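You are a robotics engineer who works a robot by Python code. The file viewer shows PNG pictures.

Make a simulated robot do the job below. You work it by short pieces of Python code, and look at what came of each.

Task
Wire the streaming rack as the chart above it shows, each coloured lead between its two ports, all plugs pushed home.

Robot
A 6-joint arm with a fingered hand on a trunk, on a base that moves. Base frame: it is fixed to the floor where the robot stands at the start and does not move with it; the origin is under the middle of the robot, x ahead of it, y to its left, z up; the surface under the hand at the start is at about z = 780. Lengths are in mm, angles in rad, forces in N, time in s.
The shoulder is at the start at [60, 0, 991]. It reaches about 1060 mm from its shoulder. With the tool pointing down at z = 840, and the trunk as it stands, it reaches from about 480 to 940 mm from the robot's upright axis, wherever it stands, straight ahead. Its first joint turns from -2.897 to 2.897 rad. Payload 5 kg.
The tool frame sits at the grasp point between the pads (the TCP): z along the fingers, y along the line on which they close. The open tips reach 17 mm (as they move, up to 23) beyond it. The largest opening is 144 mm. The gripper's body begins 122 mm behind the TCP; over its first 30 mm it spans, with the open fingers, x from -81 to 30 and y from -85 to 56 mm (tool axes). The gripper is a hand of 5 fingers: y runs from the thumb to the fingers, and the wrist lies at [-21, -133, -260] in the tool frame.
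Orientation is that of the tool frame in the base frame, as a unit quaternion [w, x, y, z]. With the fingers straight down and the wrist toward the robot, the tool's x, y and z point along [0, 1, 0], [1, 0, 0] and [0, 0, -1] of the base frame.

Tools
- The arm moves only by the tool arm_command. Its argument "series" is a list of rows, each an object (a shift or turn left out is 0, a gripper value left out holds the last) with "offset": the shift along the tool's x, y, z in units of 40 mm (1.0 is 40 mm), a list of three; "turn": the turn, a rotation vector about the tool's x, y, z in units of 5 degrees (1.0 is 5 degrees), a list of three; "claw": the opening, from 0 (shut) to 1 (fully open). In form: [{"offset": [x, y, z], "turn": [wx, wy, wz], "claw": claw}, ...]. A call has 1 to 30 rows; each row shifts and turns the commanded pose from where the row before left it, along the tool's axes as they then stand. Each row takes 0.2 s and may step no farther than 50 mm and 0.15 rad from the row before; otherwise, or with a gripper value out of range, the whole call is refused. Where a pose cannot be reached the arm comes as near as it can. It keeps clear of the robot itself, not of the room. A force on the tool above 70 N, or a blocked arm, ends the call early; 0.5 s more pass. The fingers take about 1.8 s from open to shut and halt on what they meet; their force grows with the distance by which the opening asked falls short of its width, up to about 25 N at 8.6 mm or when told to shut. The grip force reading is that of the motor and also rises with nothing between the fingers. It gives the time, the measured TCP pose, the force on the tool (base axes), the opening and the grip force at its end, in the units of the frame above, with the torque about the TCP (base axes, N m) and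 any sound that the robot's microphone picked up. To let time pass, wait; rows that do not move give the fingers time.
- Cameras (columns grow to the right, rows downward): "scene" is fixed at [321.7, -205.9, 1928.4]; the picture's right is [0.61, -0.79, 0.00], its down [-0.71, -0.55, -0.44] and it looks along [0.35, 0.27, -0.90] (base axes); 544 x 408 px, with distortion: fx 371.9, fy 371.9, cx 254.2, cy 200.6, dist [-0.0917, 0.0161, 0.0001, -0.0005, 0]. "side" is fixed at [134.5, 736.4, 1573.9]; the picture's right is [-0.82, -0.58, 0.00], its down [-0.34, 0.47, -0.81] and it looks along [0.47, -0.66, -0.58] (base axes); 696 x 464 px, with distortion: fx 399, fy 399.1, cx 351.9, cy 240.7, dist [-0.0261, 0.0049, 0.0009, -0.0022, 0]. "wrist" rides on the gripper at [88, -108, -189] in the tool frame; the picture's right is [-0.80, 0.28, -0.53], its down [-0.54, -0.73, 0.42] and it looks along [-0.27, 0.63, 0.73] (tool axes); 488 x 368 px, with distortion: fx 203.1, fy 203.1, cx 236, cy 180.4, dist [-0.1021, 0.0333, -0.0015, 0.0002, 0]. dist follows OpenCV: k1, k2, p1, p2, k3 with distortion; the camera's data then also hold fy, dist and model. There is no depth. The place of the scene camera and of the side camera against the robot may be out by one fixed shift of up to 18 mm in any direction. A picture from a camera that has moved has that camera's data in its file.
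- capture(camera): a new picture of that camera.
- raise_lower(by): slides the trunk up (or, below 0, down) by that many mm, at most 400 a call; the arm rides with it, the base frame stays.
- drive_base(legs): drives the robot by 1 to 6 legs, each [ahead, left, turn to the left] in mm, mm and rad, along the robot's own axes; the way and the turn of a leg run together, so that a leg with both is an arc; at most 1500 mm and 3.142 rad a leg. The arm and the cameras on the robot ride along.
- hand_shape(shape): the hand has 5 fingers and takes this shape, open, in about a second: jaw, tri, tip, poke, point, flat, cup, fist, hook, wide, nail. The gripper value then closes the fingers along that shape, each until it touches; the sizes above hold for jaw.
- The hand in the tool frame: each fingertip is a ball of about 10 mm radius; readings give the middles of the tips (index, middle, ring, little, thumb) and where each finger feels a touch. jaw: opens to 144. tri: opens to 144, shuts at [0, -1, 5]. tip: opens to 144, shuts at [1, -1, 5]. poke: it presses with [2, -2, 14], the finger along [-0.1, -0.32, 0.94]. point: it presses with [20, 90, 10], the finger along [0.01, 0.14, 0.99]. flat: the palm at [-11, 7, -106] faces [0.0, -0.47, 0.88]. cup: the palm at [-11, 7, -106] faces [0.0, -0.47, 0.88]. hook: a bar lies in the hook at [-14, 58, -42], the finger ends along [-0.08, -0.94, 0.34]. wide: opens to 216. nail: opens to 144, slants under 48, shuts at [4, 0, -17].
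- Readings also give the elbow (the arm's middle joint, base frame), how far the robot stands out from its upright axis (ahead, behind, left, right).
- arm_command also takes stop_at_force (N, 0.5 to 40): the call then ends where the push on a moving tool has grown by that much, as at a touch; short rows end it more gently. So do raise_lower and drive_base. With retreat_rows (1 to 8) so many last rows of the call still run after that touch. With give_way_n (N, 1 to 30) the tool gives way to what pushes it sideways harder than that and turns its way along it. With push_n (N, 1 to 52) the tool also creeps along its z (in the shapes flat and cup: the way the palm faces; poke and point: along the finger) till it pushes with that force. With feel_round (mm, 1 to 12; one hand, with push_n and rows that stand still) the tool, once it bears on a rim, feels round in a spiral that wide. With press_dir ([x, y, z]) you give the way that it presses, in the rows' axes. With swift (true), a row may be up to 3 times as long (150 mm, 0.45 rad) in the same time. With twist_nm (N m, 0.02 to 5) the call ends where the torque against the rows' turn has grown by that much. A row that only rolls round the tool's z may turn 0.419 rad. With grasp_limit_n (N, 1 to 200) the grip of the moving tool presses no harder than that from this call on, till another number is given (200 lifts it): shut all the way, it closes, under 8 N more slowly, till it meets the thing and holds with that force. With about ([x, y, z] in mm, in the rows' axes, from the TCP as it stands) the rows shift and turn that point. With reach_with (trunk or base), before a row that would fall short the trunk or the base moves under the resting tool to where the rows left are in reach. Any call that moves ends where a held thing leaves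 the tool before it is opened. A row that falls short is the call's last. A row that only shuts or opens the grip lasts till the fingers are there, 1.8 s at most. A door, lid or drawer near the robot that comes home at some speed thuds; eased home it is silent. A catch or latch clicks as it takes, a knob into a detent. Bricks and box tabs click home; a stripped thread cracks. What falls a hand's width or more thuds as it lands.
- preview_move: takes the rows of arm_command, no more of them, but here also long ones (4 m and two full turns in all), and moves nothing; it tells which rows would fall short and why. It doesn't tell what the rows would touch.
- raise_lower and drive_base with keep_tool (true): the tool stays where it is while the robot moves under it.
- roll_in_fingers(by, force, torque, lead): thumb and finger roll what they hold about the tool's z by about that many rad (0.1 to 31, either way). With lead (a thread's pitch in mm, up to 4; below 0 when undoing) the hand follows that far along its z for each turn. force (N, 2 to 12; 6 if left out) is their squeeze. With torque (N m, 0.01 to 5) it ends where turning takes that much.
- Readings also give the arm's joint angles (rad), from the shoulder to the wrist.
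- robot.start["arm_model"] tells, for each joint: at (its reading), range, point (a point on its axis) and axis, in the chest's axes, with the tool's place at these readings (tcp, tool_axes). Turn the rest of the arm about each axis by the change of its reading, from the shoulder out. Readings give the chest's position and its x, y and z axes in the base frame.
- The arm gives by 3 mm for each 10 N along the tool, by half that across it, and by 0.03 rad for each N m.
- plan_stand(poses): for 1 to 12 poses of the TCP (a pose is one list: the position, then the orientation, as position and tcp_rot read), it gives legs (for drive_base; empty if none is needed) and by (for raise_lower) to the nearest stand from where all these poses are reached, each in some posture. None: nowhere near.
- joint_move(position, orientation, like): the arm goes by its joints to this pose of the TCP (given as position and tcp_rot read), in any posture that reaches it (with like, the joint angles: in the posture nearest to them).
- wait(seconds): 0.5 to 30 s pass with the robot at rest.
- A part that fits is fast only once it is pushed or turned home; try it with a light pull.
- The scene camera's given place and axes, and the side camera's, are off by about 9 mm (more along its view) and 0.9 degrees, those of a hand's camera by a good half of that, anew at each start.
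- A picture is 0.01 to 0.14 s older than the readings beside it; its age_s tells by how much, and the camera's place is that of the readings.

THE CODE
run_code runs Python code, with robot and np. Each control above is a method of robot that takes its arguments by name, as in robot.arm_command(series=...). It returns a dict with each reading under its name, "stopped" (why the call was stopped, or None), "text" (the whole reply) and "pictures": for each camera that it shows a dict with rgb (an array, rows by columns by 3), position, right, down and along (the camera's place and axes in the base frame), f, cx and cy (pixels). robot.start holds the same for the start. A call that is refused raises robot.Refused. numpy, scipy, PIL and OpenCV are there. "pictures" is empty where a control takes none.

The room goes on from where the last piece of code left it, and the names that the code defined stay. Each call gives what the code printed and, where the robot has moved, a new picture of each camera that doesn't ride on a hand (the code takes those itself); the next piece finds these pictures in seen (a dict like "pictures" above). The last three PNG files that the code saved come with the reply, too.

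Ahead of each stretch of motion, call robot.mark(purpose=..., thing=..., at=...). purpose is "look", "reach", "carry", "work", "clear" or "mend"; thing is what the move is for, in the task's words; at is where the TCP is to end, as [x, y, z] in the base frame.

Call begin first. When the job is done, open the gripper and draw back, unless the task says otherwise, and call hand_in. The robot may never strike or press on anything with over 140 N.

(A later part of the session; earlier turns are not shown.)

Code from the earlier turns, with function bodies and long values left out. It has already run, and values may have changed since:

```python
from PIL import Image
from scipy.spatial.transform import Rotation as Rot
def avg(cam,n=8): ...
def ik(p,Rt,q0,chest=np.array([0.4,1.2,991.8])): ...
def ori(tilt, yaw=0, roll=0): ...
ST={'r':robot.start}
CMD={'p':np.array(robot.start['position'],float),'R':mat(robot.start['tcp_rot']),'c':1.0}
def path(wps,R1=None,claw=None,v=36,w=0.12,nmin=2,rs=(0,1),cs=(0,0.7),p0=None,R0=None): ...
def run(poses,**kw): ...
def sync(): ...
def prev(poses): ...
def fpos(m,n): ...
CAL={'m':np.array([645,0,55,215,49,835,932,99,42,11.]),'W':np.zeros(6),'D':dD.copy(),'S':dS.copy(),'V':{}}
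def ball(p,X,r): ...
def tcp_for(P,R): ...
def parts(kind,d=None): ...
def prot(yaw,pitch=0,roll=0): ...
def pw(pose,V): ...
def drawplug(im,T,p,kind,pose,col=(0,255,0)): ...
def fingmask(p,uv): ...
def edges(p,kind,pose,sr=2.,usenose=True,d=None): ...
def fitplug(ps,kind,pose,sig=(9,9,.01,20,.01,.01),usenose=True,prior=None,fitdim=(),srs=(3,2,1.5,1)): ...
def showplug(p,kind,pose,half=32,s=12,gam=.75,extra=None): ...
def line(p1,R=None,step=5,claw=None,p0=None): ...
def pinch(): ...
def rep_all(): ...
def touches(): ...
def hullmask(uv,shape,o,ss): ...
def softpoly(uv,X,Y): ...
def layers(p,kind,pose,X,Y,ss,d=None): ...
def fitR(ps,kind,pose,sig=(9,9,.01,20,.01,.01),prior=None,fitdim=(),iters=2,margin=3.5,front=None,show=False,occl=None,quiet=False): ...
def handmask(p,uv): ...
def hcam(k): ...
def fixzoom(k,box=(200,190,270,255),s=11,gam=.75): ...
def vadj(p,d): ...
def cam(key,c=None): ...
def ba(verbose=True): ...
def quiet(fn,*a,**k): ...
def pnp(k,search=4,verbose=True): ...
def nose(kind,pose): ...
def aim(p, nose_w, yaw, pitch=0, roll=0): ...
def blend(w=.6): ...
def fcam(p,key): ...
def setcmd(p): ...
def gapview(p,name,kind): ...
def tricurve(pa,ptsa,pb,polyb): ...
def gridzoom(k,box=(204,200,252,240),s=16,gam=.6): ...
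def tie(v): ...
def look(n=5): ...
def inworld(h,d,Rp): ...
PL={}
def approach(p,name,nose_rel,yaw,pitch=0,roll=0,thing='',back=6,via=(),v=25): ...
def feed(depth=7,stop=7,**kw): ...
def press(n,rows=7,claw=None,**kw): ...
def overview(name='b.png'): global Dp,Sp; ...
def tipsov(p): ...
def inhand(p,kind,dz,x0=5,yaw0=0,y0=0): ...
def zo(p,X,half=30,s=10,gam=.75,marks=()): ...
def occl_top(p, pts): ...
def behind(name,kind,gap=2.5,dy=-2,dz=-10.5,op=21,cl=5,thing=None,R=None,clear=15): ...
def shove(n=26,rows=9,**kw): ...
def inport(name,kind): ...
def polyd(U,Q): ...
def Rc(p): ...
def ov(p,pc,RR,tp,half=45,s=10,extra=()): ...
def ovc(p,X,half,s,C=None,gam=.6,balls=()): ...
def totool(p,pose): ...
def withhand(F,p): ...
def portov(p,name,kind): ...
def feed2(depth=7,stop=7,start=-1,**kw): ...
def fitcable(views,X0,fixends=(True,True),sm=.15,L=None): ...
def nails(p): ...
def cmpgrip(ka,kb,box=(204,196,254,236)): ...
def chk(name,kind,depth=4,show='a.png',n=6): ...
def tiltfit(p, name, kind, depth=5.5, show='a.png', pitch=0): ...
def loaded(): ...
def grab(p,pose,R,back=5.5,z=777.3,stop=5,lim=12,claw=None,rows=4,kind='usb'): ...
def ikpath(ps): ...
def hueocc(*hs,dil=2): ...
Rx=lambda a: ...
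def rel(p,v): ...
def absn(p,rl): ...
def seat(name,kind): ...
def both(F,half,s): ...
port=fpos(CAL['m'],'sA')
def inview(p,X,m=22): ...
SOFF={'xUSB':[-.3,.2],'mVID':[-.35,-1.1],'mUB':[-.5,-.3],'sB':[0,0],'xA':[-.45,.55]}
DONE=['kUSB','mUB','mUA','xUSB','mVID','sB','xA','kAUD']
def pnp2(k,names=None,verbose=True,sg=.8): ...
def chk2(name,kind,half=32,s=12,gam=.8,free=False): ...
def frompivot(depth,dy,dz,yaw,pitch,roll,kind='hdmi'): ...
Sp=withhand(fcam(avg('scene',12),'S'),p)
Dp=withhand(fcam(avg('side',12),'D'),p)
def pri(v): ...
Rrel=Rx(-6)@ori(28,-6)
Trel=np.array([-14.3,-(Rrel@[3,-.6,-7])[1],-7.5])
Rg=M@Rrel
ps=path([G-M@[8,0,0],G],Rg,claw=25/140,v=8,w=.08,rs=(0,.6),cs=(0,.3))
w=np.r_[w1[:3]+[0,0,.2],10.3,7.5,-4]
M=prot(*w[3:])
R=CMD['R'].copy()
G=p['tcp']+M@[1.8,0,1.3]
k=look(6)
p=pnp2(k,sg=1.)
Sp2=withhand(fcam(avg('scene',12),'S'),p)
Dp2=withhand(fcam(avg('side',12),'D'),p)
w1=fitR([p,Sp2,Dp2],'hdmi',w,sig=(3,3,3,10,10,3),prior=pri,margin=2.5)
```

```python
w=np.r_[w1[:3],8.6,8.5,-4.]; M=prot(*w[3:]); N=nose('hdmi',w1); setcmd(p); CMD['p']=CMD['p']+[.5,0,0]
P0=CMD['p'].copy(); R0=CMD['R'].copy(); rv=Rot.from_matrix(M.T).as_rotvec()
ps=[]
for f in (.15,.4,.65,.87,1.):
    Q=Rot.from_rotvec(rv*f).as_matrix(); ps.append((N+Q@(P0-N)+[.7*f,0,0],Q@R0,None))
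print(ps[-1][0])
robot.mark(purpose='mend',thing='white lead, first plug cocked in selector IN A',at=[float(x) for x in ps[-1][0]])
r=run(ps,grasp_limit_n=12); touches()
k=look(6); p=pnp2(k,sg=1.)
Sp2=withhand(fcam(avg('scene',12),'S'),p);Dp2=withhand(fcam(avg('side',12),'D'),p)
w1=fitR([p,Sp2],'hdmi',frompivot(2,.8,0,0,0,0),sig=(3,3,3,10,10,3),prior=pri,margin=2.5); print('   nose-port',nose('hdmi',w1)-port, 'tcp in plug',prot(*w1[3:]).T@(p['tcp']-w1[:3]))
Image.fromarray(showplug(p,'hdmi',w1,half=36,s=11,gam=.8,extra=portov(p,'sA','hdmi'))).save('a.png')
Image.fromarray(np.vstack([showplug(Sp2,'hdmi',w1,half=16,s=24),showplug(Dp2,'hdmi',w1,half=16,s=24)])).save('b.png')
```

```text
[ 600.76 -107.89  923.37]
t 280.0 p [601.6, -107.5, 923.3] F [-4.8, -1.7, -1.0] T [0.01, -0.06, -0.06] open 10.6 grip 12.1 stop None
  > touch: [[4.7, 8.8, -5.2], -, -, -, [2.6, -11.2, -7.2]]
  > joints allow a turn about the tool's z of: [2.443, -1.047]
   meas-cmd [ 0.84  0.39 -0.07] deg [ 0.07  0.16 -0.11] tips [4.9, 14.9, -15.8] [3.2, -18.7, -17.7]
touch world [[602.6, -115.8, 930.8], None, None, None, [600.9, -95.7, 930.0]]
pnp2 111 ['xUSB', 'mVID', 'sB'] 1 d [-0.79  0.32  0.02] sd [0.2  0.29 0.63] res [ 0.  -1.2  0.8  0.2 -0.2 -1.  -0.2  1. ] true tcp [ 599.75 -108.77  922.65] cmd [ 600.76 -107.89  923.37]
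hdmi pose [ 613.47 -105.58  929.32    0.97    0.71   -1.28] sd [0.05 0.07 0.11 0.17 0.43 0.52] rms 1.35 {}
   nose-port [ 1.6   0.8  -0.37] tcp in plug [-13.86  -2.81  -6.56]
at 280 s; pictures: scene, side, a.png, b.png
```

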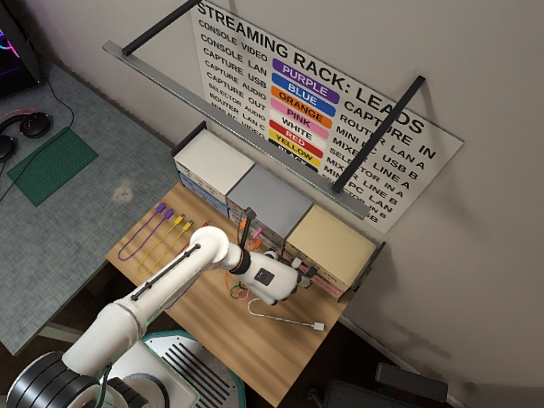

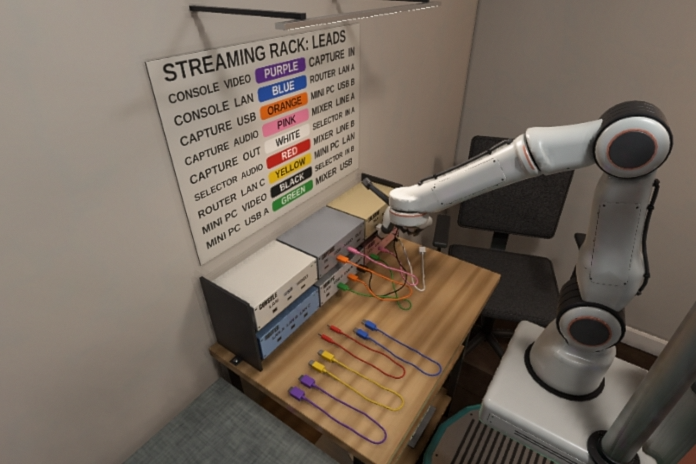

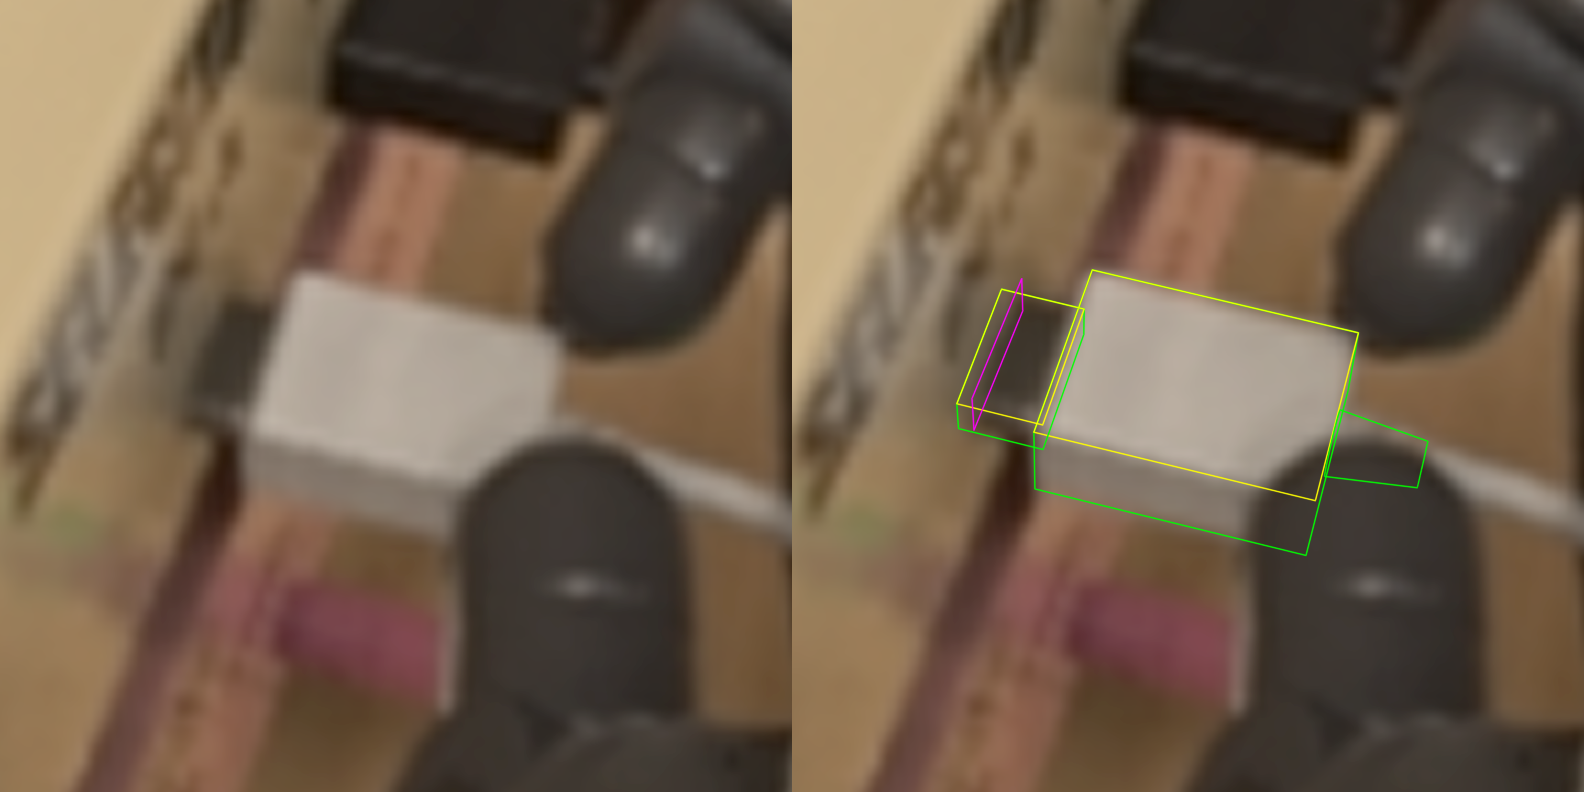

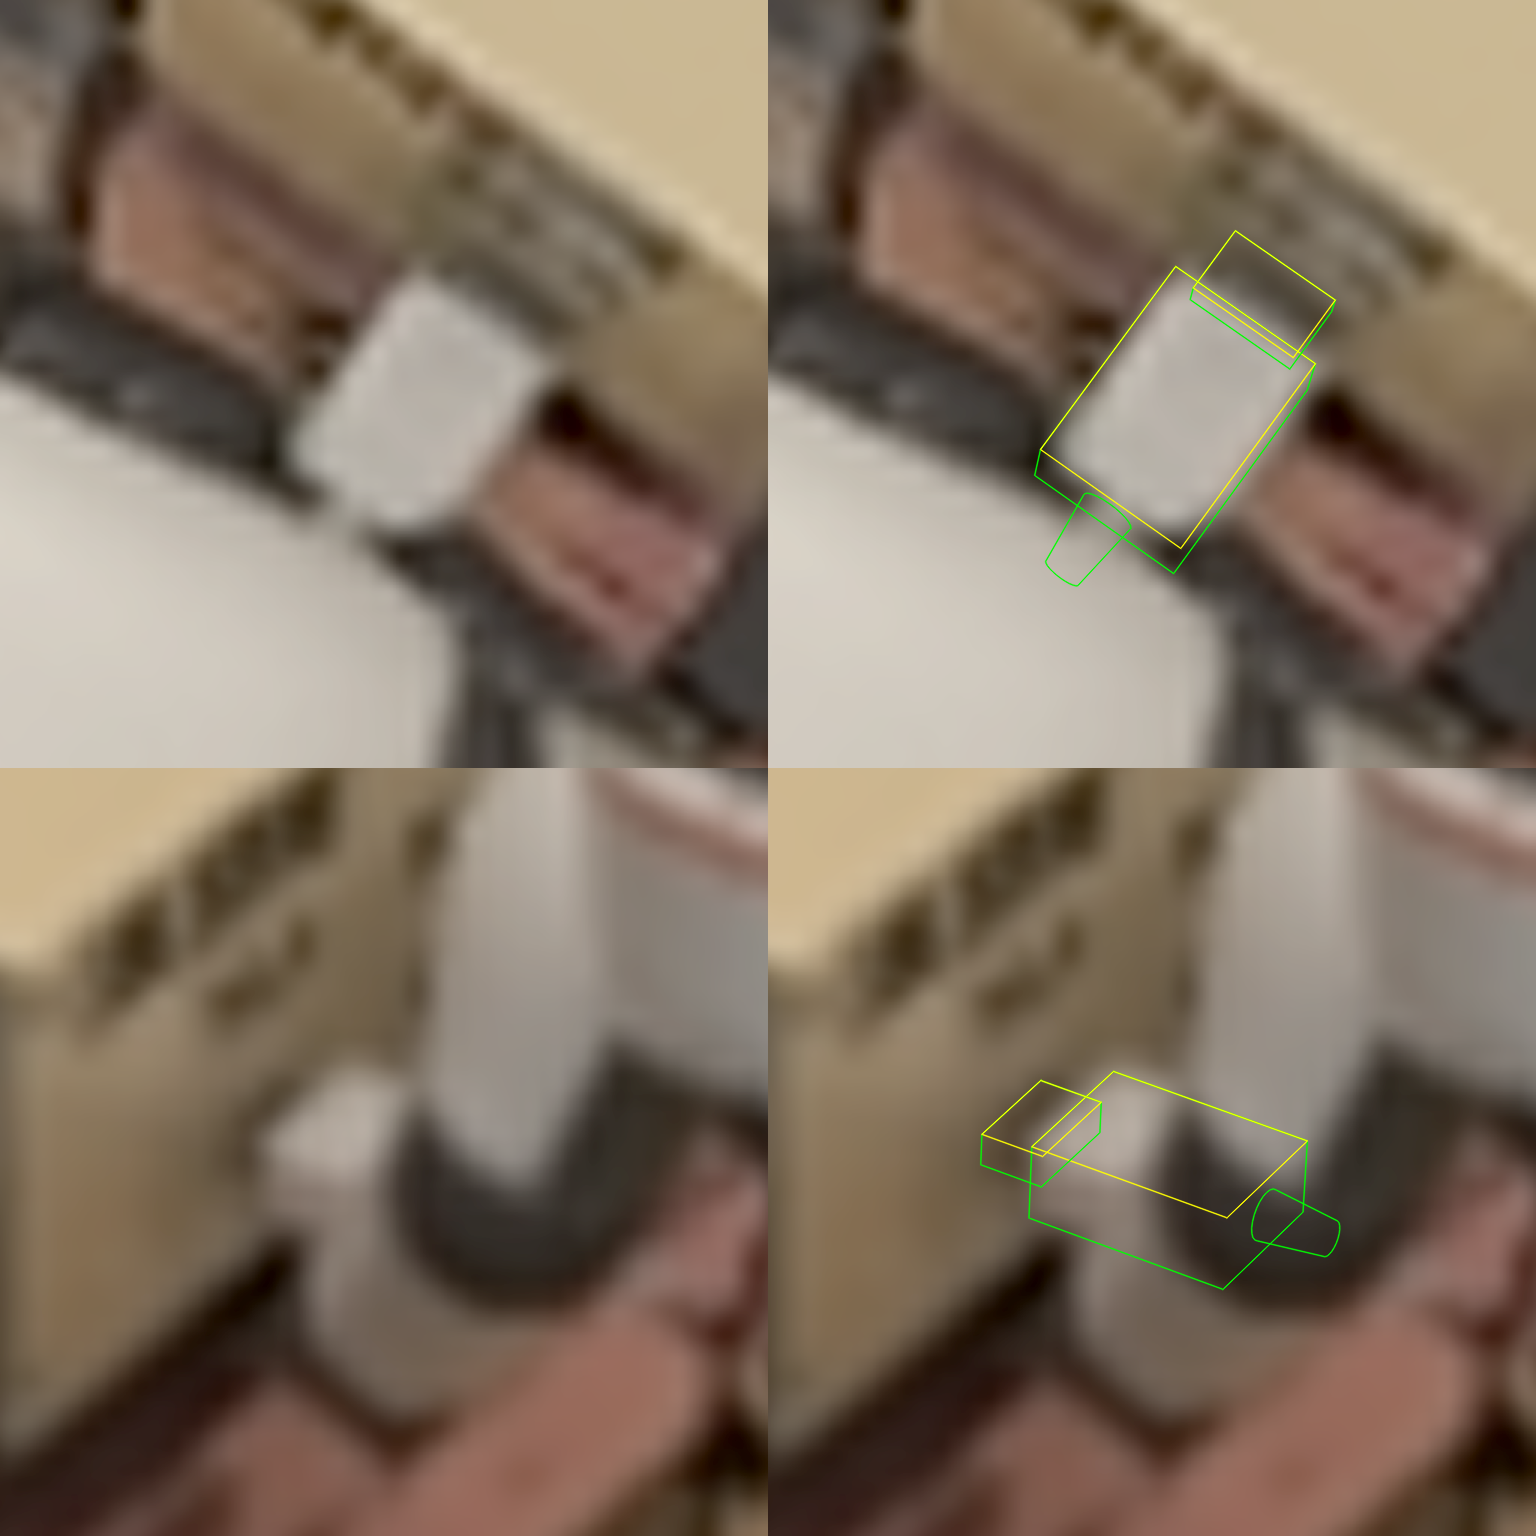

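```python
P=CMD['p']+[0,-.4,0.1]; R=CMD['R'].copy()
robot.mark(purpose='work',thing='white lead, first plug into selector IN A',at=[float(x) for x in P+[7,0,0]])
r=run([(P+[d,0,0],R,None) for d in (1,2.5,4,5.5,7,8.5,10,10)],grasp_limit_n=17,stop_at_force=20); touches()
k=look(6); p=pnp2(k,sg=1.)
for d0 in (3,8):
    w=fitR([p],'hdmi',np.r_[port-[22.2-d0,-1,0],0,0,0],sig=(5,5,.01,10,.01,.01)); print('   nose-port',nose('hdmi',w)-port,w[:3]-p['tcp'])
Image.fromarray(showplug(p,'hdmi',w,half=30,s=13,gam=.8,extra=portov(p,'sA','hdmi'))).save('a.png')
```

```text
t 281.9 p [606.9, -109.3, 922.8] F [-12.8, -0.7, 2.4] T [0.02, -0.09, -0.09] open 10.4 grip 17.0 stop None
  > touch: [[2.0, 10.5, -5.3], -, -, -, [0.9, -9.9, -6.5]]
  > joints allow a turn about the tool's z of: [2.443, -1.047]
  > heard: snap
   meas-cmd [-3.86 -1.01 -0.67] deg [ 0.13  0.15 -0.33] tips [3.5, 16.0, -14.6] [1.0, -17.9, -17.6]
touch world [[605.4, -119.3, 929.2], None, None, None, [605.0, -98.8, 928.1]]
pnp2 112 ['xUSB', 'mVID', 'sB'] 1 d [ 0.31 -1.01  0.44] sd [0.19 0.29 0.66] res [-0.4 -1.1  0.4 -0.1  0.1 -1.1 -0.1  0.8] true tcp [ 606.72 -109.43  922.42] cmd [ 610.76 -108.29  923.47]
hdmi pose [ 617.49 -105.48  929.97    2.29   -0.     -0.  ] sd [0.06 0.05 0.01 0.31 0.01 0.01] rms 1.14 {}
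   nose-port [5.61 1.42 0.  ] [10.77  3.95  7.55]
hdmi pose [ 617.49 -105.47  929.97    2.29   -0.     -0.  ] sd [0.06 0.05 0.01 0.31 0.01 0.01] rms 1.14 {}
   nose-port [5.61 1.42 0.  ] [10.78  3.96  7.55]
at 282 s; pictures: scene, side, a.png
```

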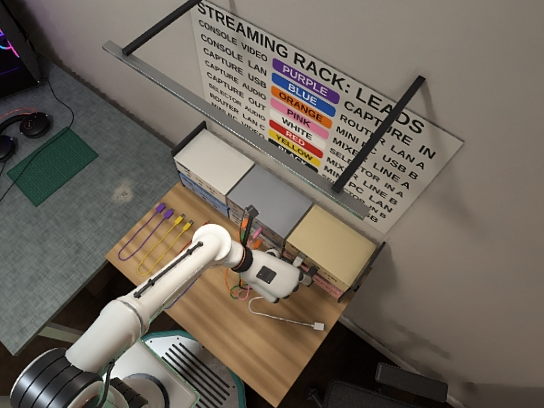

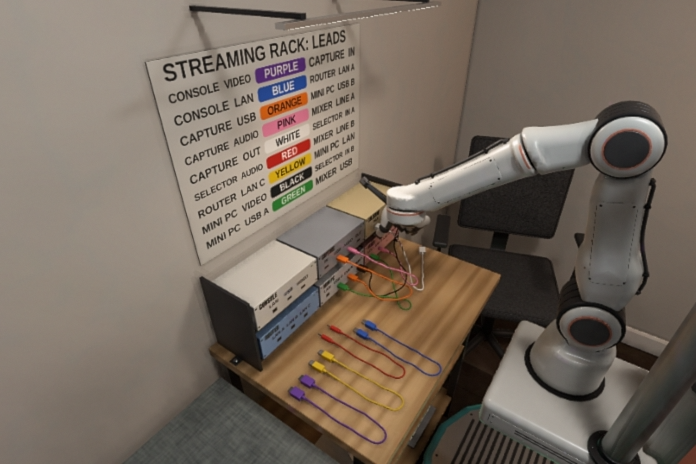

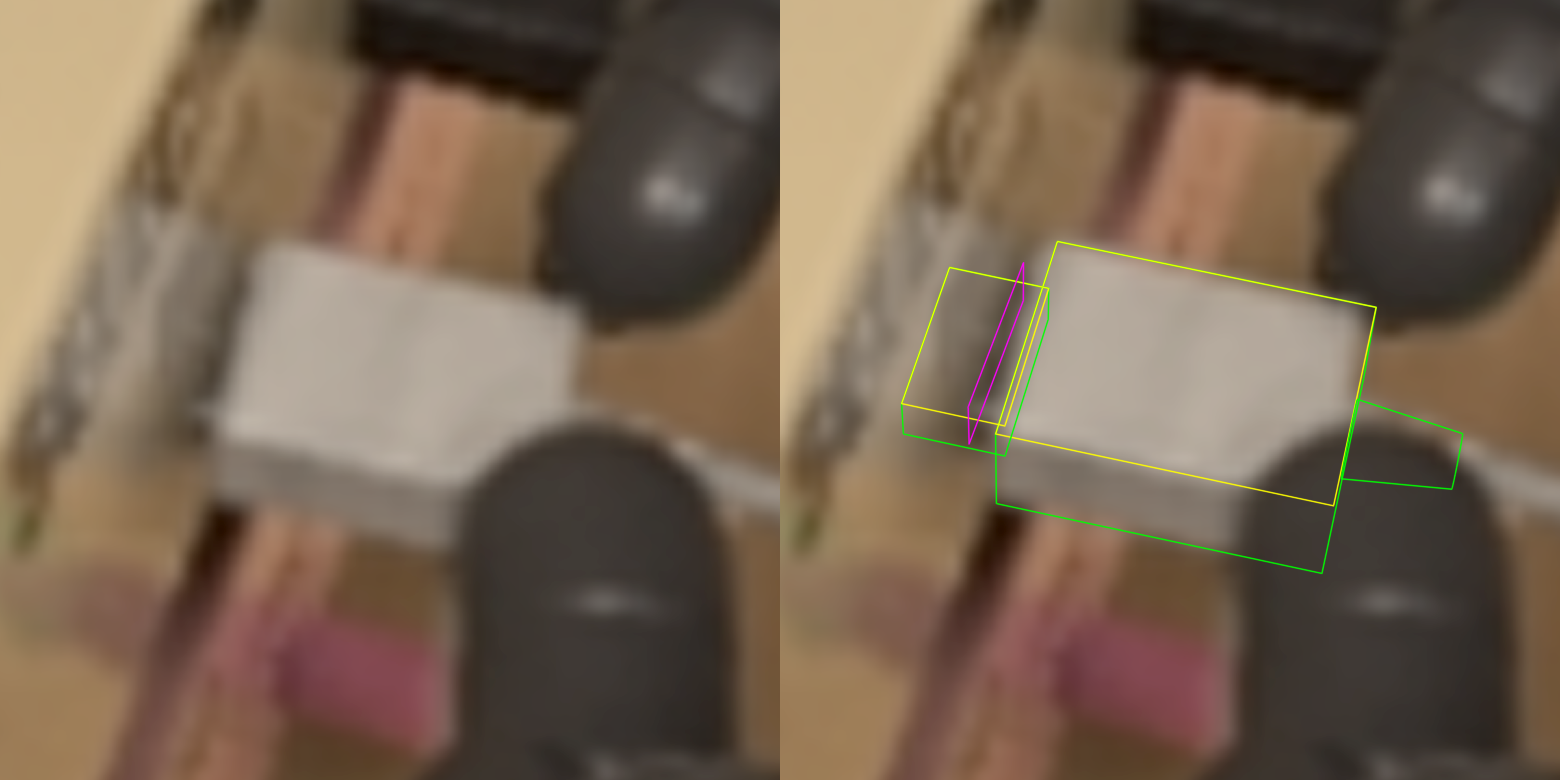

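```python
P=CMD['p'].copy()
r=run([(P+[d,0,0],R,None) for d in (1.2,2.4,3.6,3.6)],grasp_limit_n=19,stop_at_force=10); touches()
k=look(6); p=pnp2(k,sg=1.)
w=fitR([p],'hdmi',np.r_[port-[22.2-8,-1,0],0,0,0],sig=(5,5,.01,10,.01,.01)); print('   nose-port',nose('hdmi',w)-port,w[:3]-p['tcp'])
Image.fromarray(showplug(p,'hdmi',w,half=30,s=13,gam=.8,extra=portov(p,'sA','hdmi'))).save('a.png')
Image.fromarray(np.hstack([gapview(cam(112),'sA','hdmi'),gapview(p,'sA','hdmi'),gapview(p,'sB','hdmi')])).save('c.png')
```

```text
t 283.0 p [613.7, -107.5, 924.2] F [-10.6, 1.2, 2.0] T [0.03, -0.04, -0.03] open 11.2 grip 18.6 stop None
  > touch: [[-1.6, 8.1, -7.6], -, -, -, [-2.2, -10.5, -8.8]]
  > joints allow a turn about the tool's z of: [2.443, -1.047]
   meas-cmd [-0.66  0.79  0.73] deg [ 0.1   0.16 -0.22] tips [3.5, 16.0, -14.6] [1.0, -17.9, -17.6]
touch world [[608.1, -114.8, 930.6], None, None, None, [608.0, -96.2, 929.9]]
pnp2 113 ['xUSB', 'mVID'] 0 d [-0.65 -0.84  0.  ] sd [0.51 0.33 0.91] res [-1.  -0.2  1.6  0. ] true tcp [ 611.8  -108.34  923.61] cmd [ 614.36 -108.29  923.47]
hdmi pose [ 618.66 -105.08  929.97    1.51   -0.     -0.  ] sd [0.06 0.06 0.01 0.35 0.01 0.01] rms 1.24 {}
   nose-port [6.79 1.51 0.  ] [6.86 3.26 6.36]
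at 283 s; pictures: scene, side, a.png, c.png
```

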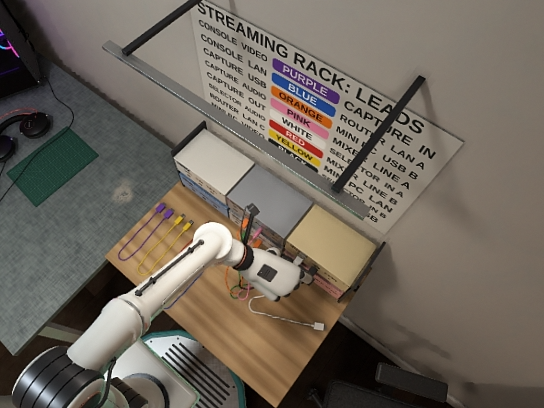

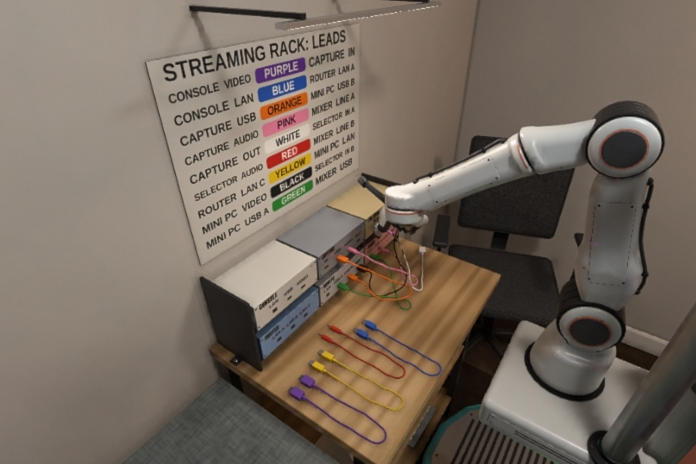

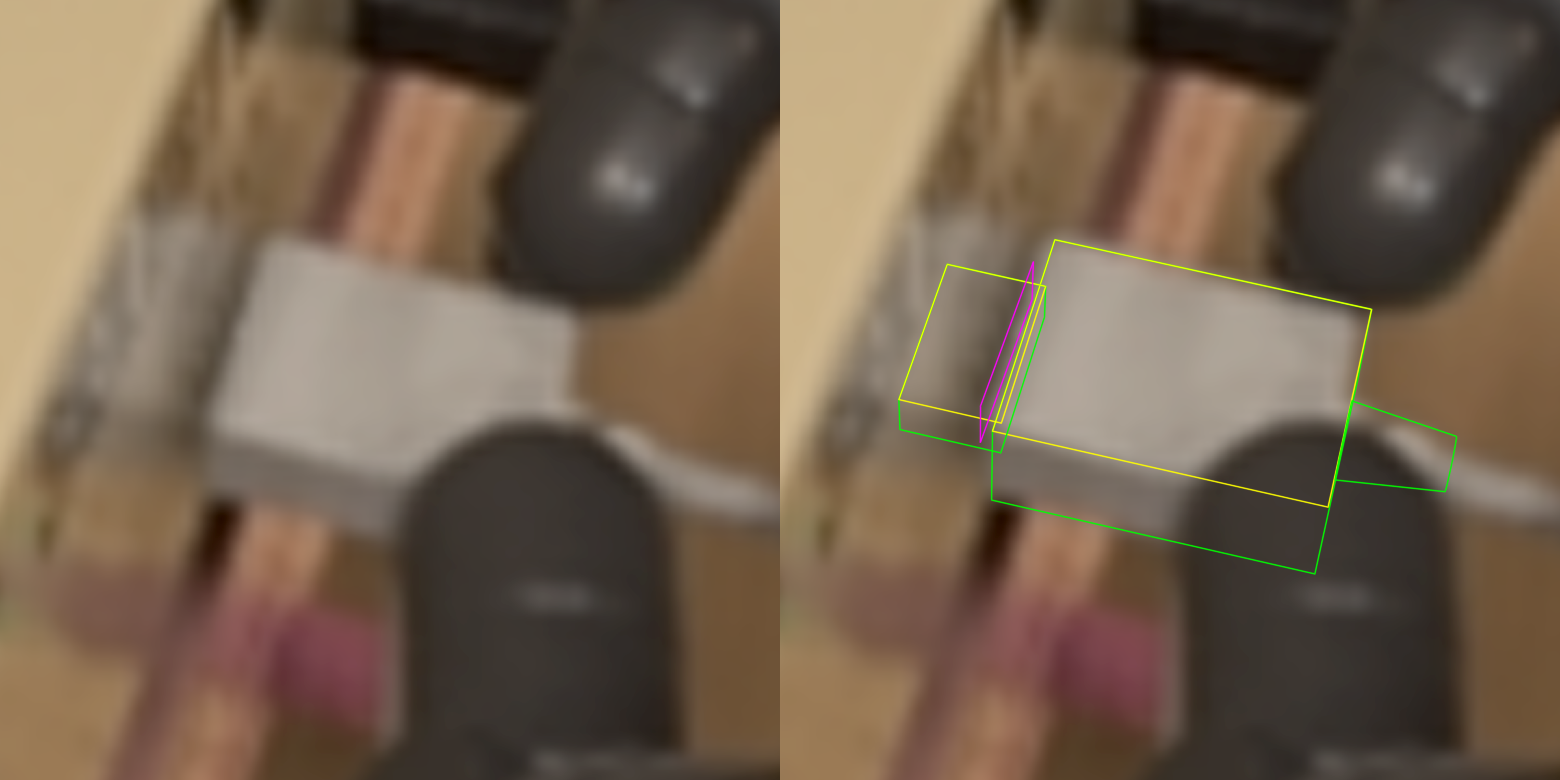

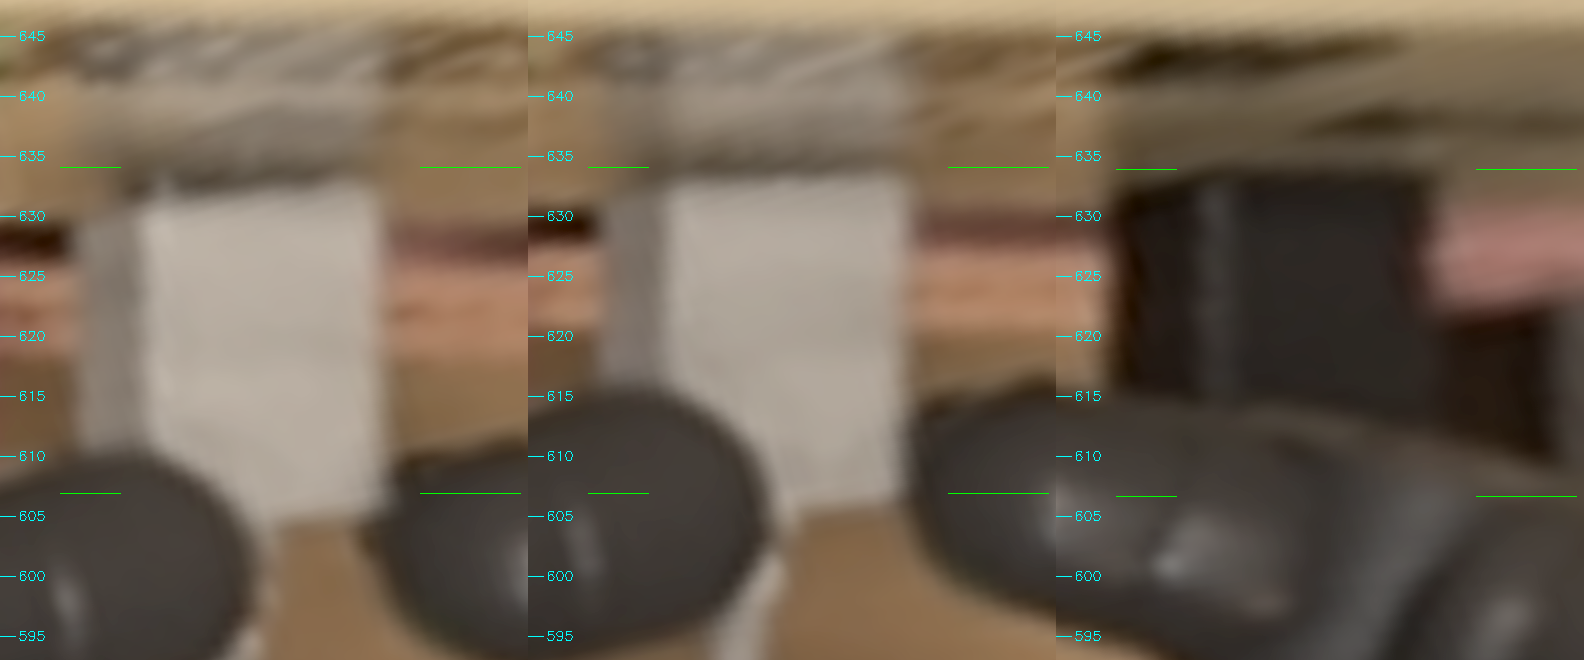

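```python
def rearpush(name,R,x=596.,dz=-9.5,n=18,rows=6,op=18,dy=None):
    port=fpos(CAL['m'],name); P=CMD['p'].copy(); y=port[1]-(R@[3,-.6,-7])[1]+(dy or 0); G=np.array([x+port[0]-634.5,y,port[2]+dz])
    robot.mark(purpose='work',thing=PL['thing'],at=[float(a) for a in G+[5,0,0]])
    ps=[(P+[-3,0,0],CMD['R'],op/140),(P+[-4,0,0],CMD['R'],op/140)]
    ps+=path([G],R,v=9,p0=ps[-1][0])+[(G,R,10/140),(G,R,4.5/140)]
    r=run(ps); touches()
    r=shove(n,rows)
    k=look(6); p=pnp2(k,sg=1.); return k,p
PL['thing']='white lead, first plug into selector IN A'
k,p=rearpush('sA',CMD['R'].copy(),dy=.8)
Image.fromarray(np.hstack([gapview(cam(113),'sA','hdmi'),gapview(p,'sA','hdmi'),gapview(p,'sB','hdmi')])).save('c.png')
```

```text
t 285.8 p [597.1, -105.0, 920.9] F [0.5, -0.2, 0.3] T [0.04, 0.02, -0.02] open 4.4 grip 0.1 stop None
  > mean force: [0.37, 0.07, -0.13]
  > joints allow a turn about the tool's z of: [2.443, -1.047]
   meas-cmd [1.53 1.44 0.43] deg [ 0.04  0.28 -0.01] tips [4.9, 11.5, -15.8] [2.9, -13.0, -17.8]
t 287.5 p [601.8, -105.5, 922.2] F [-16.9, 2.1, 3.7] T [-0.01, -0.22, -0.01] open 5.6 grip 0.0 stop None
  > mean force: [-12.54, 0.36, 1.72]
  > touch: [[9.3, 5.9, -6.1], -, -, -, [9.8, -7.3, -6.8]]
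  > joints allow a turn about the tool's z of: [2.443, -1.047]
   meas-cmd [6.23 0.94 1.73] deg [ 0.09 -0.09 -0.21] tips [4.9, 11.5, -15.8] [2.8, -12.9, -17.9]
touch world [[606.4, -110.9, 932.6], None, None, None, [607.3, -97.7, 932.4]]
pnp2 114 ['xUSB', 'mVID', 'sB'] 1 d [-0.41 -0.94  0.16] sd [0.22 0.3  0.6 ] res [ 0.3 -1.6  0.4  0.2 -1.4 -0.7  0.2  0.5] true tcp [ 601.62 -106.65  921.08] cmd [ 595.57 -106.44  920.47]
at 287 s; pictures: scene, side, c.png
```

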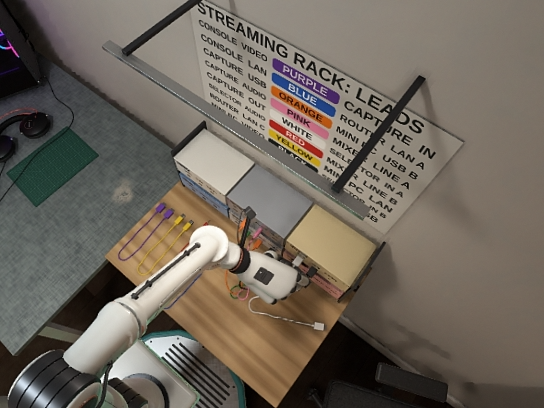

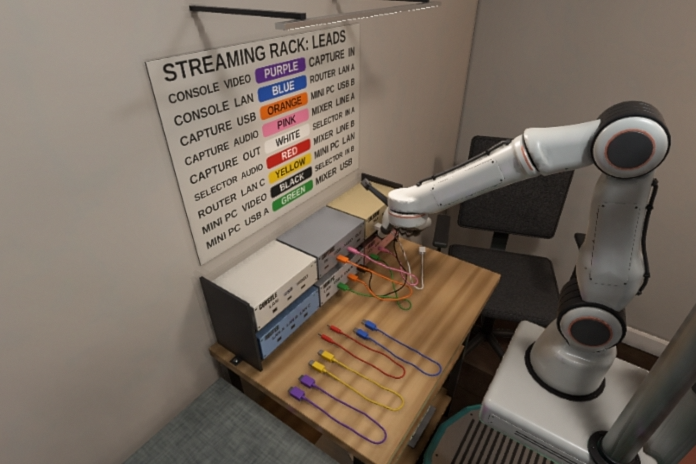

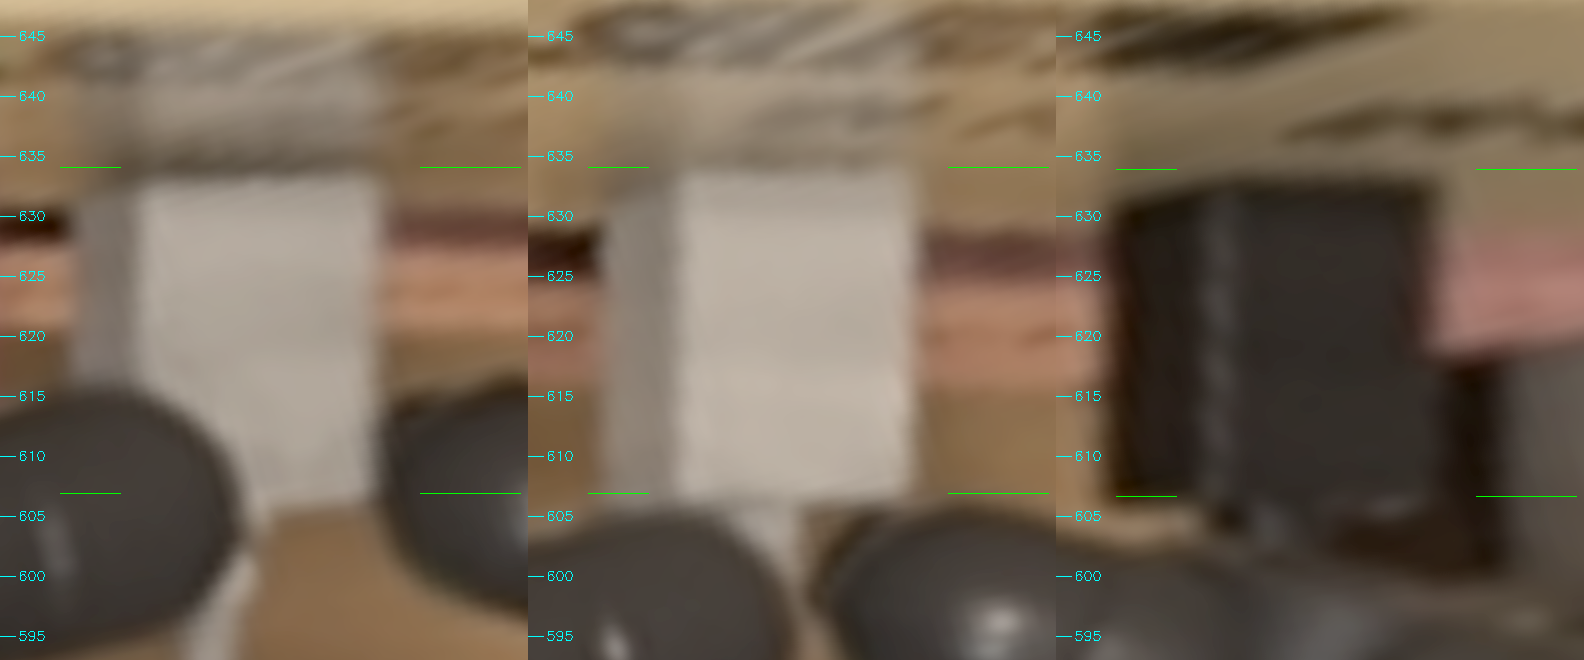

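```python
DONE.append('sA'); SOFF['sA']=[-.3,.3]
overview()
Sp=withhand(Sp,p); Dp=withhand(Dp,p)
w2=fitR([Sp,Dp],'hdmi',[530,-262,785.6,-50,0,0],margin=1.5)
Image.fromarray(np.vstack([showplug(Sp,'hdmi',w2,half=16,s=20),showplug(Dp,'hdmi',w2,half=16,s=20)])).save('a.png')
```

```text
hdmi pose [ 542.34 -259.18  785.6   -62.36    0.      0.  ] sd [0.14 0.17 0.01 0.52 0.01 0.01] rms 0.79 {}
at 287 s; pictures: b.png, a.png
```

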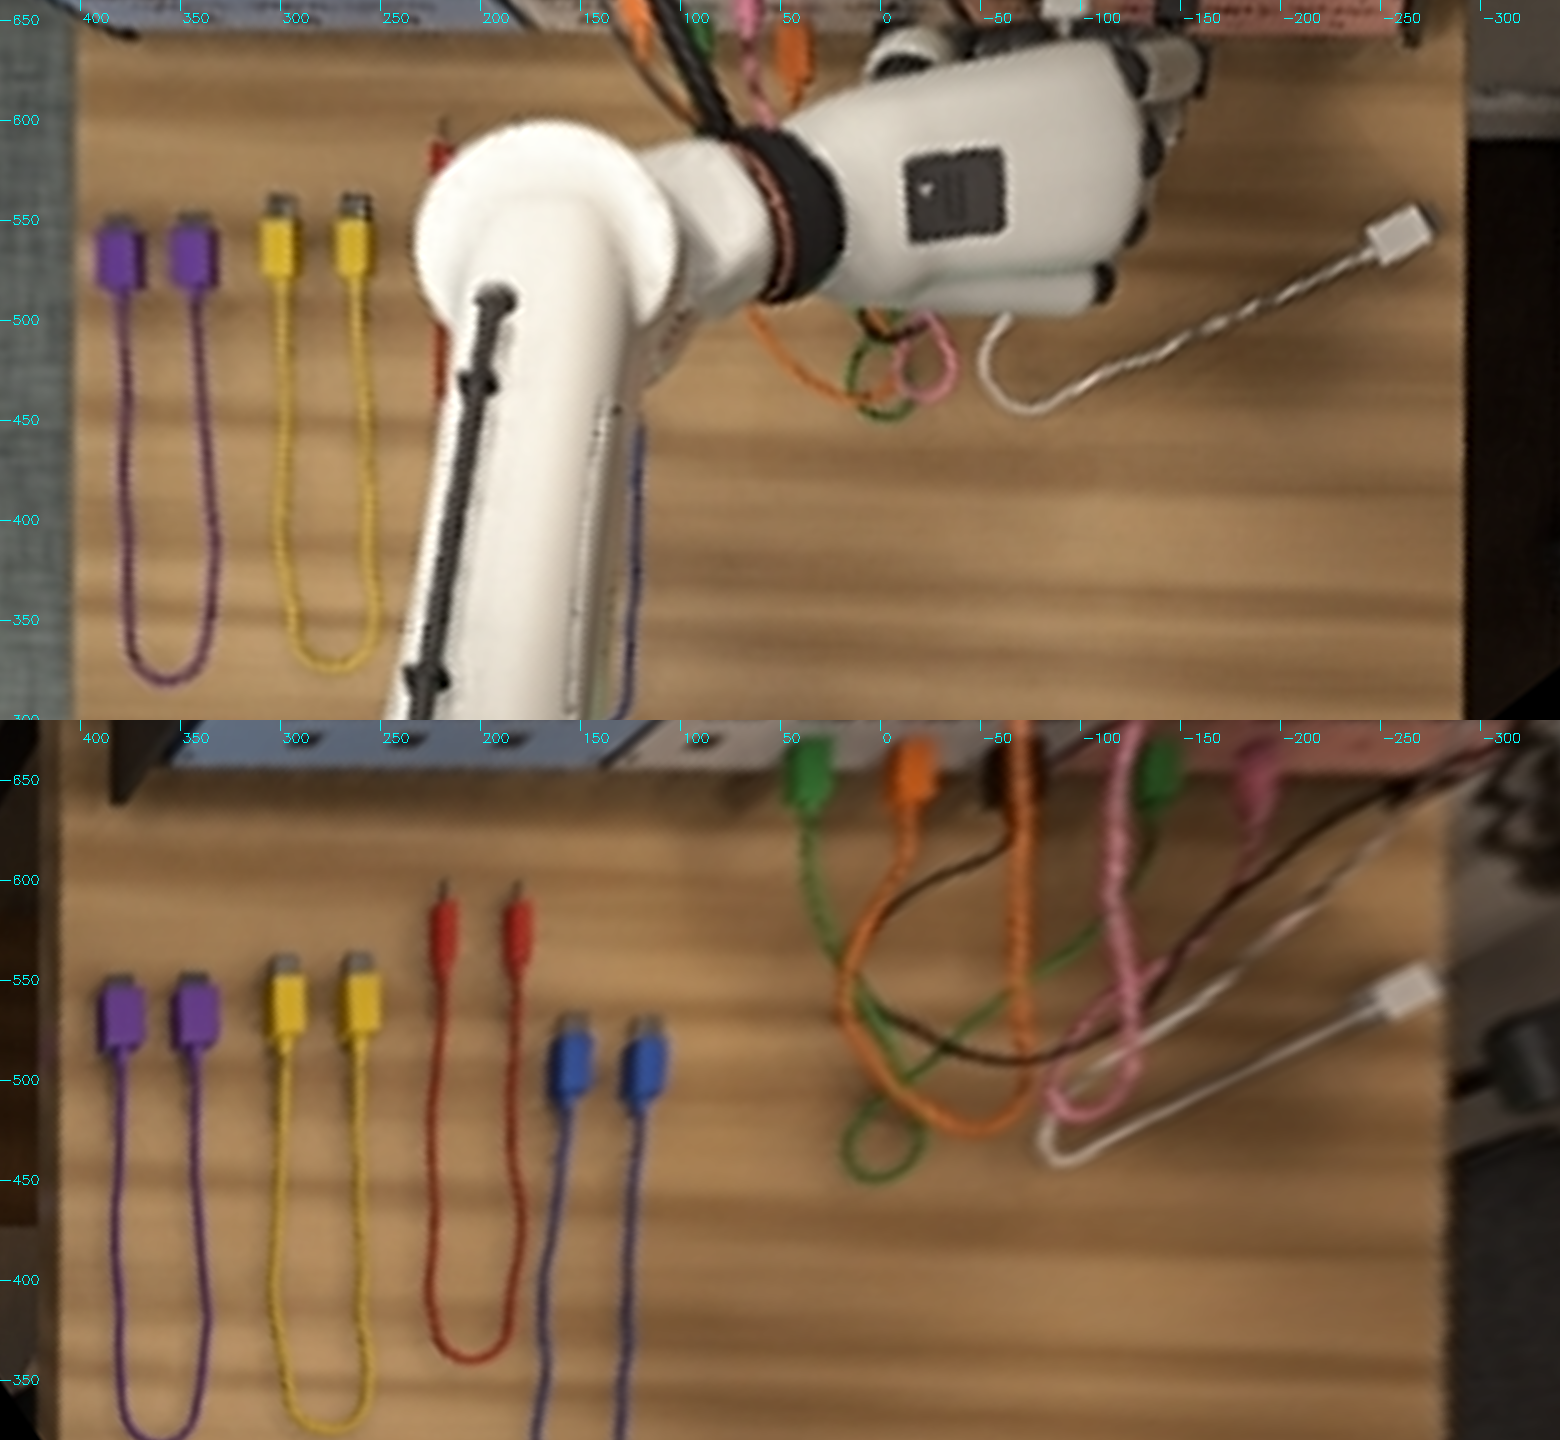

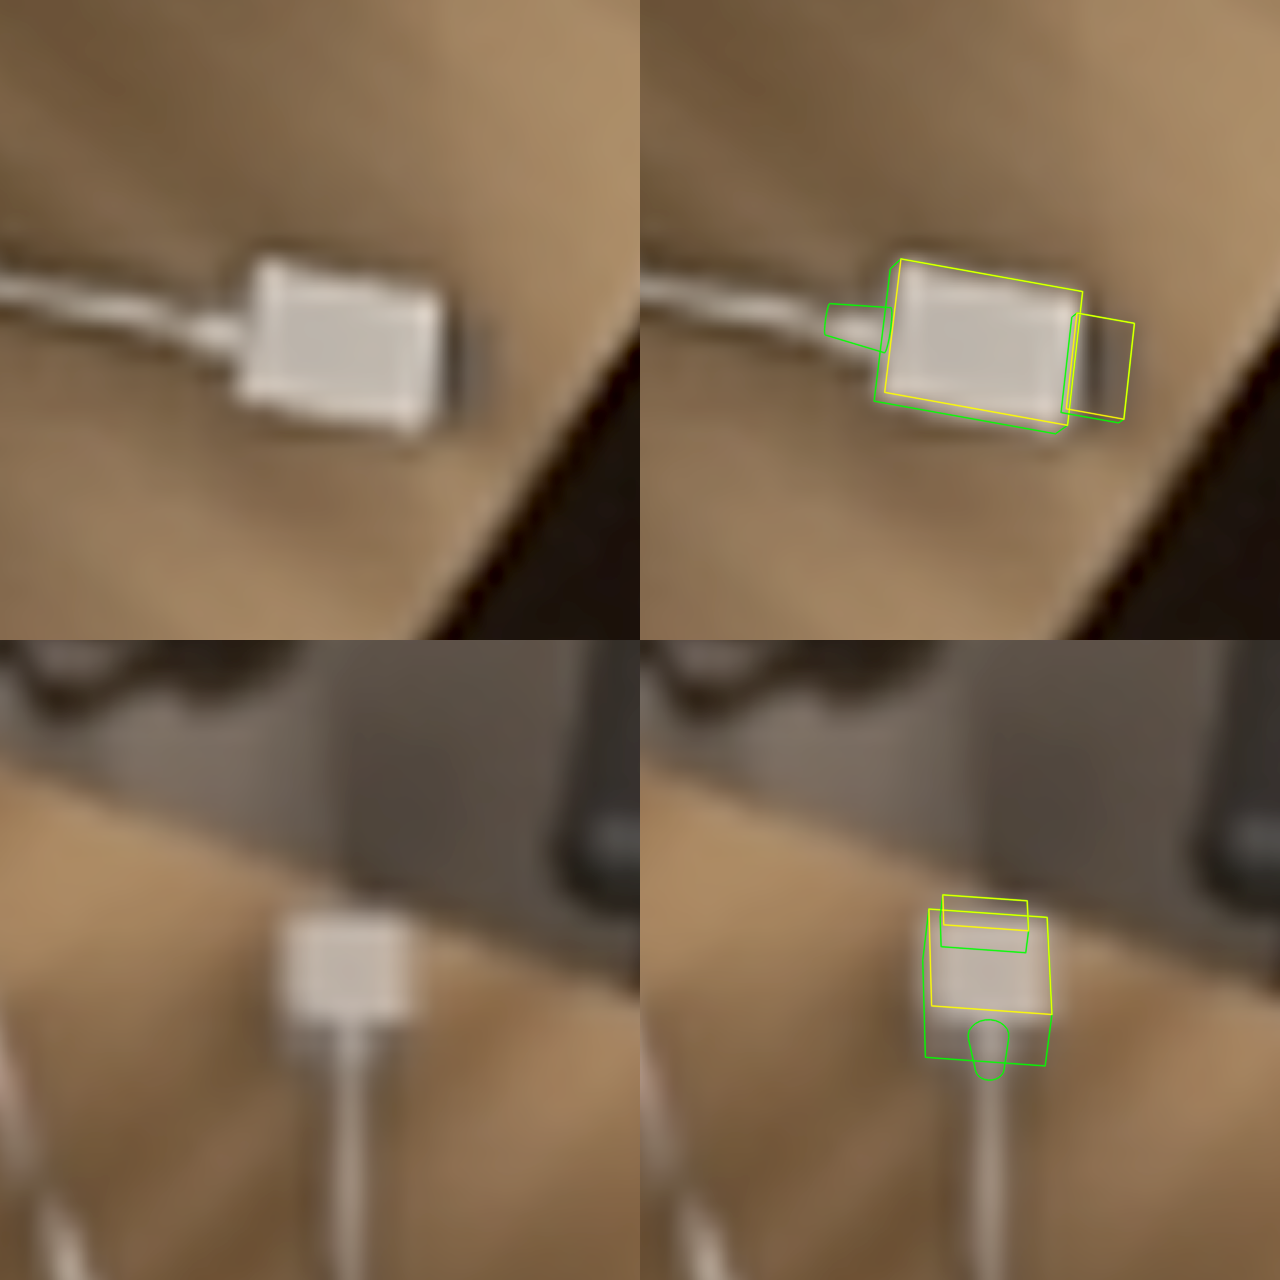

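```python
q0=np.array(ST['r']['joint angles'])
def clear(X,r):
    # distance of a sphere to the rack box and wall
    lo=np.array([634.,-262,780]); hi=np.array([790,378,979.]); d=np.linalg.norm(np.maximum(np.maximum(lo-X,X-hi),0)); return d-r
for yaw in (-68,-60,-52):
  for tilt in (20,26,32):
    for roll in (5,9):
        M=prot(yaw+6); R=M@Rx(roll)@ori(tilt,-6); G=w2[:3]+M@[-13,-1,-7]
        q=np.array([-.45,.6,0,1.9,-1.3,1.2,1.6]); q,e=ik(G,R,q)
        C=G+R@[88,-108,-189]; W=G+R@[-21,-133,-260]
        print(yaw,tilt,roll,'err %.1f'%e,q.round(2),'cam',C.round(),'%.0f'%clear(C,22),'wr',W.round(),'%.0f'%clear(W,60))
print([(j['range']) for j in robot.start['arm_model']['joints']] if 'joints' in robot.start['arm_model'] else robot.start['arm_model'])
```

```text
-68 20 5 err 0.0 [ 0.2   0.55  0.    1.75 -1.01  1.49  2.56] cam [ 626. -233.  995.] -4 wr [ 599. -108. 1027.] -0
-68 20 9 err 0.0 [ 0.22  0.51  0.    1.8  -0.95  1.4   2.58] cam [ 612. -240. 1000.] 8 wr [ 584. -116. 1035.] 16
-68 26 5 err 0.0 [ 0.16  0.55  0.    1.8  -1.07  1.46  2.71] cam [ 618. -213.  996.] 1 wr [ 591.  -85. 1015.] -4
-68 26 9 err 0.0 [ 0.18  0.5   0.    1.85 -1.02  1.36  2.75] cam [ 604. -220. 1001.] 15 wr [ 576.  -93. 1023.] 13
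-68 32 5 err 0.0 [ 0.12  0.55  0.    1.84 -1.15  1.44  2.86] cam [ 610. -193.  994.] 7 wr [ 584.  -63. 1000.] -6
-68 32 9 err 0.0 [ 0.14  0.51  0.    1.88 -1.1   1.35  2.9 ] cam [ 596. -200. 1000.] 21 wr [ 570.  -70. 1009.] 11
-60 20 5 err 0.0 [ 0.19  0.5   0.    1.83 -1.04  1.38  2.53] cam [ 621. -222.  995.] -2 wr [ 578. -101. 1027.] 14
-60 20 9 err 0.0 [ 0.22  0.46  0.    1.87 -0.98  1.3   2.54] cam [ 609. -231. 1000.] 11 wr [ 563. -111. 1035.] 30
-60 26 5 err 0.0 [ 0.16  0.49  0.    1.89 -1.11  1.34  2.7 ] cam [ 611. -203.  996.] 7 wr [ 566.  -80. 1015.] 17
-60 26 9 err 0.0 [ 0.18  0.45  0.    1.93 -1.06  1.26  2.72] cam [ 598. -212. 1001.] 20 wr [ 553.  -89. 1023.] 32
-60 32 5 err 0.0 [ 0.12  0.49  0.    1.94 -1.19  1.32  2.86] cam [ 600. -184.  994.] 16 wr [ 556.  -59. 1000.] 21
-60 32 9 err 0.0 [ 0.14  0.45  0.    1.98 -1.15  1.24  2.89] cam [ 587. -193. 1000.] 29 wr [ 543.  -68. 1009.] 35
-52 20 5 err 0.0 [ 0.19  0.45  0.    1.91 -1.07  1.27  2.5 ] cam [ 616. -211.  995.] 2 wr [ 555.  -98. 1027.] 32
-52 20 9 err 0.0 [ 0.22  0.42  0.    1.95 -1.01  1.19  2.5 ] cam [ 605. -222. 1000.] 14 wr [ 543. -110. 1035.] 47
-52 26 5 err 0.0 [ 0.16  0.44  0.    1.98 -1.15  1.23  2.68] cam [ 602. -194.  996.] 14 wr [ 541.  -78. 1015.] 40
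-52 26 9 err 0.0 [ 0.19  0.4   0.    2.01 -1.1   1.15  2.69] cam [ 591. -205. 1001.] 26 wr [ 529.  -90. 1023.] 54
-52 32 5 err 0.0 [ 0.13  0.44  0.    2.03 -1.25  1.21  2.87] cam [ 589. -177.  994.] 26 wr [ 528.  -59. 1000.] 48
-52 32 9 err 0.0 [ 0.15  0.4   0.    2.06 -1.2   1.12  2.88] cam [ 578. -187. 1000.] 38 wr [ 517.  -70. 1009.] 61
{'at': [-0.50091, -0.26512, 0.0, 1.78634, -0.68242, 1.24843, 0.23544], 'range': [[-2.86234, 2.86234], [-1.46608, 2.05949], [0.0, 0.0], [0.03491, 2.56563], [-2.86234, 2.86234], [-2.86234, 2.86234], [-3.00197, 3.00197]], 'point': [[59.7, -0.6, -171.4], [59.7, -0.7, 0.3], [35.2, -14.2, 102.7], [11.4, -27.4, 351.9], [124.7, 34.6, 397.5], [369.1, 168.4, 411.6], [411.2, 168.5, 355.7]], 'axis': [[0.0003, 0.0007, -1.0], [-0.4803, 0.8771, 0.0005], [0.0, 0.0, 0.0], [-0.4803, 0.8771, 0.0005], [0.876, 0.4796, 0.0502], [0.1394, 0.8428, -0.52], [0.6019, 0.0013, -0.7986]], 'slides': [False, False, False, False, False, False, False], 'tcp': [502.4, 190.1, 151.4], 'tool_axes': [[-0.0004, 1.0, 0.0013], [1.0, 0.0004, 0.0001], [0.0001, 0.0013, -1.0]]}
at 287 s; pictures: none, as the robot has not moved
```

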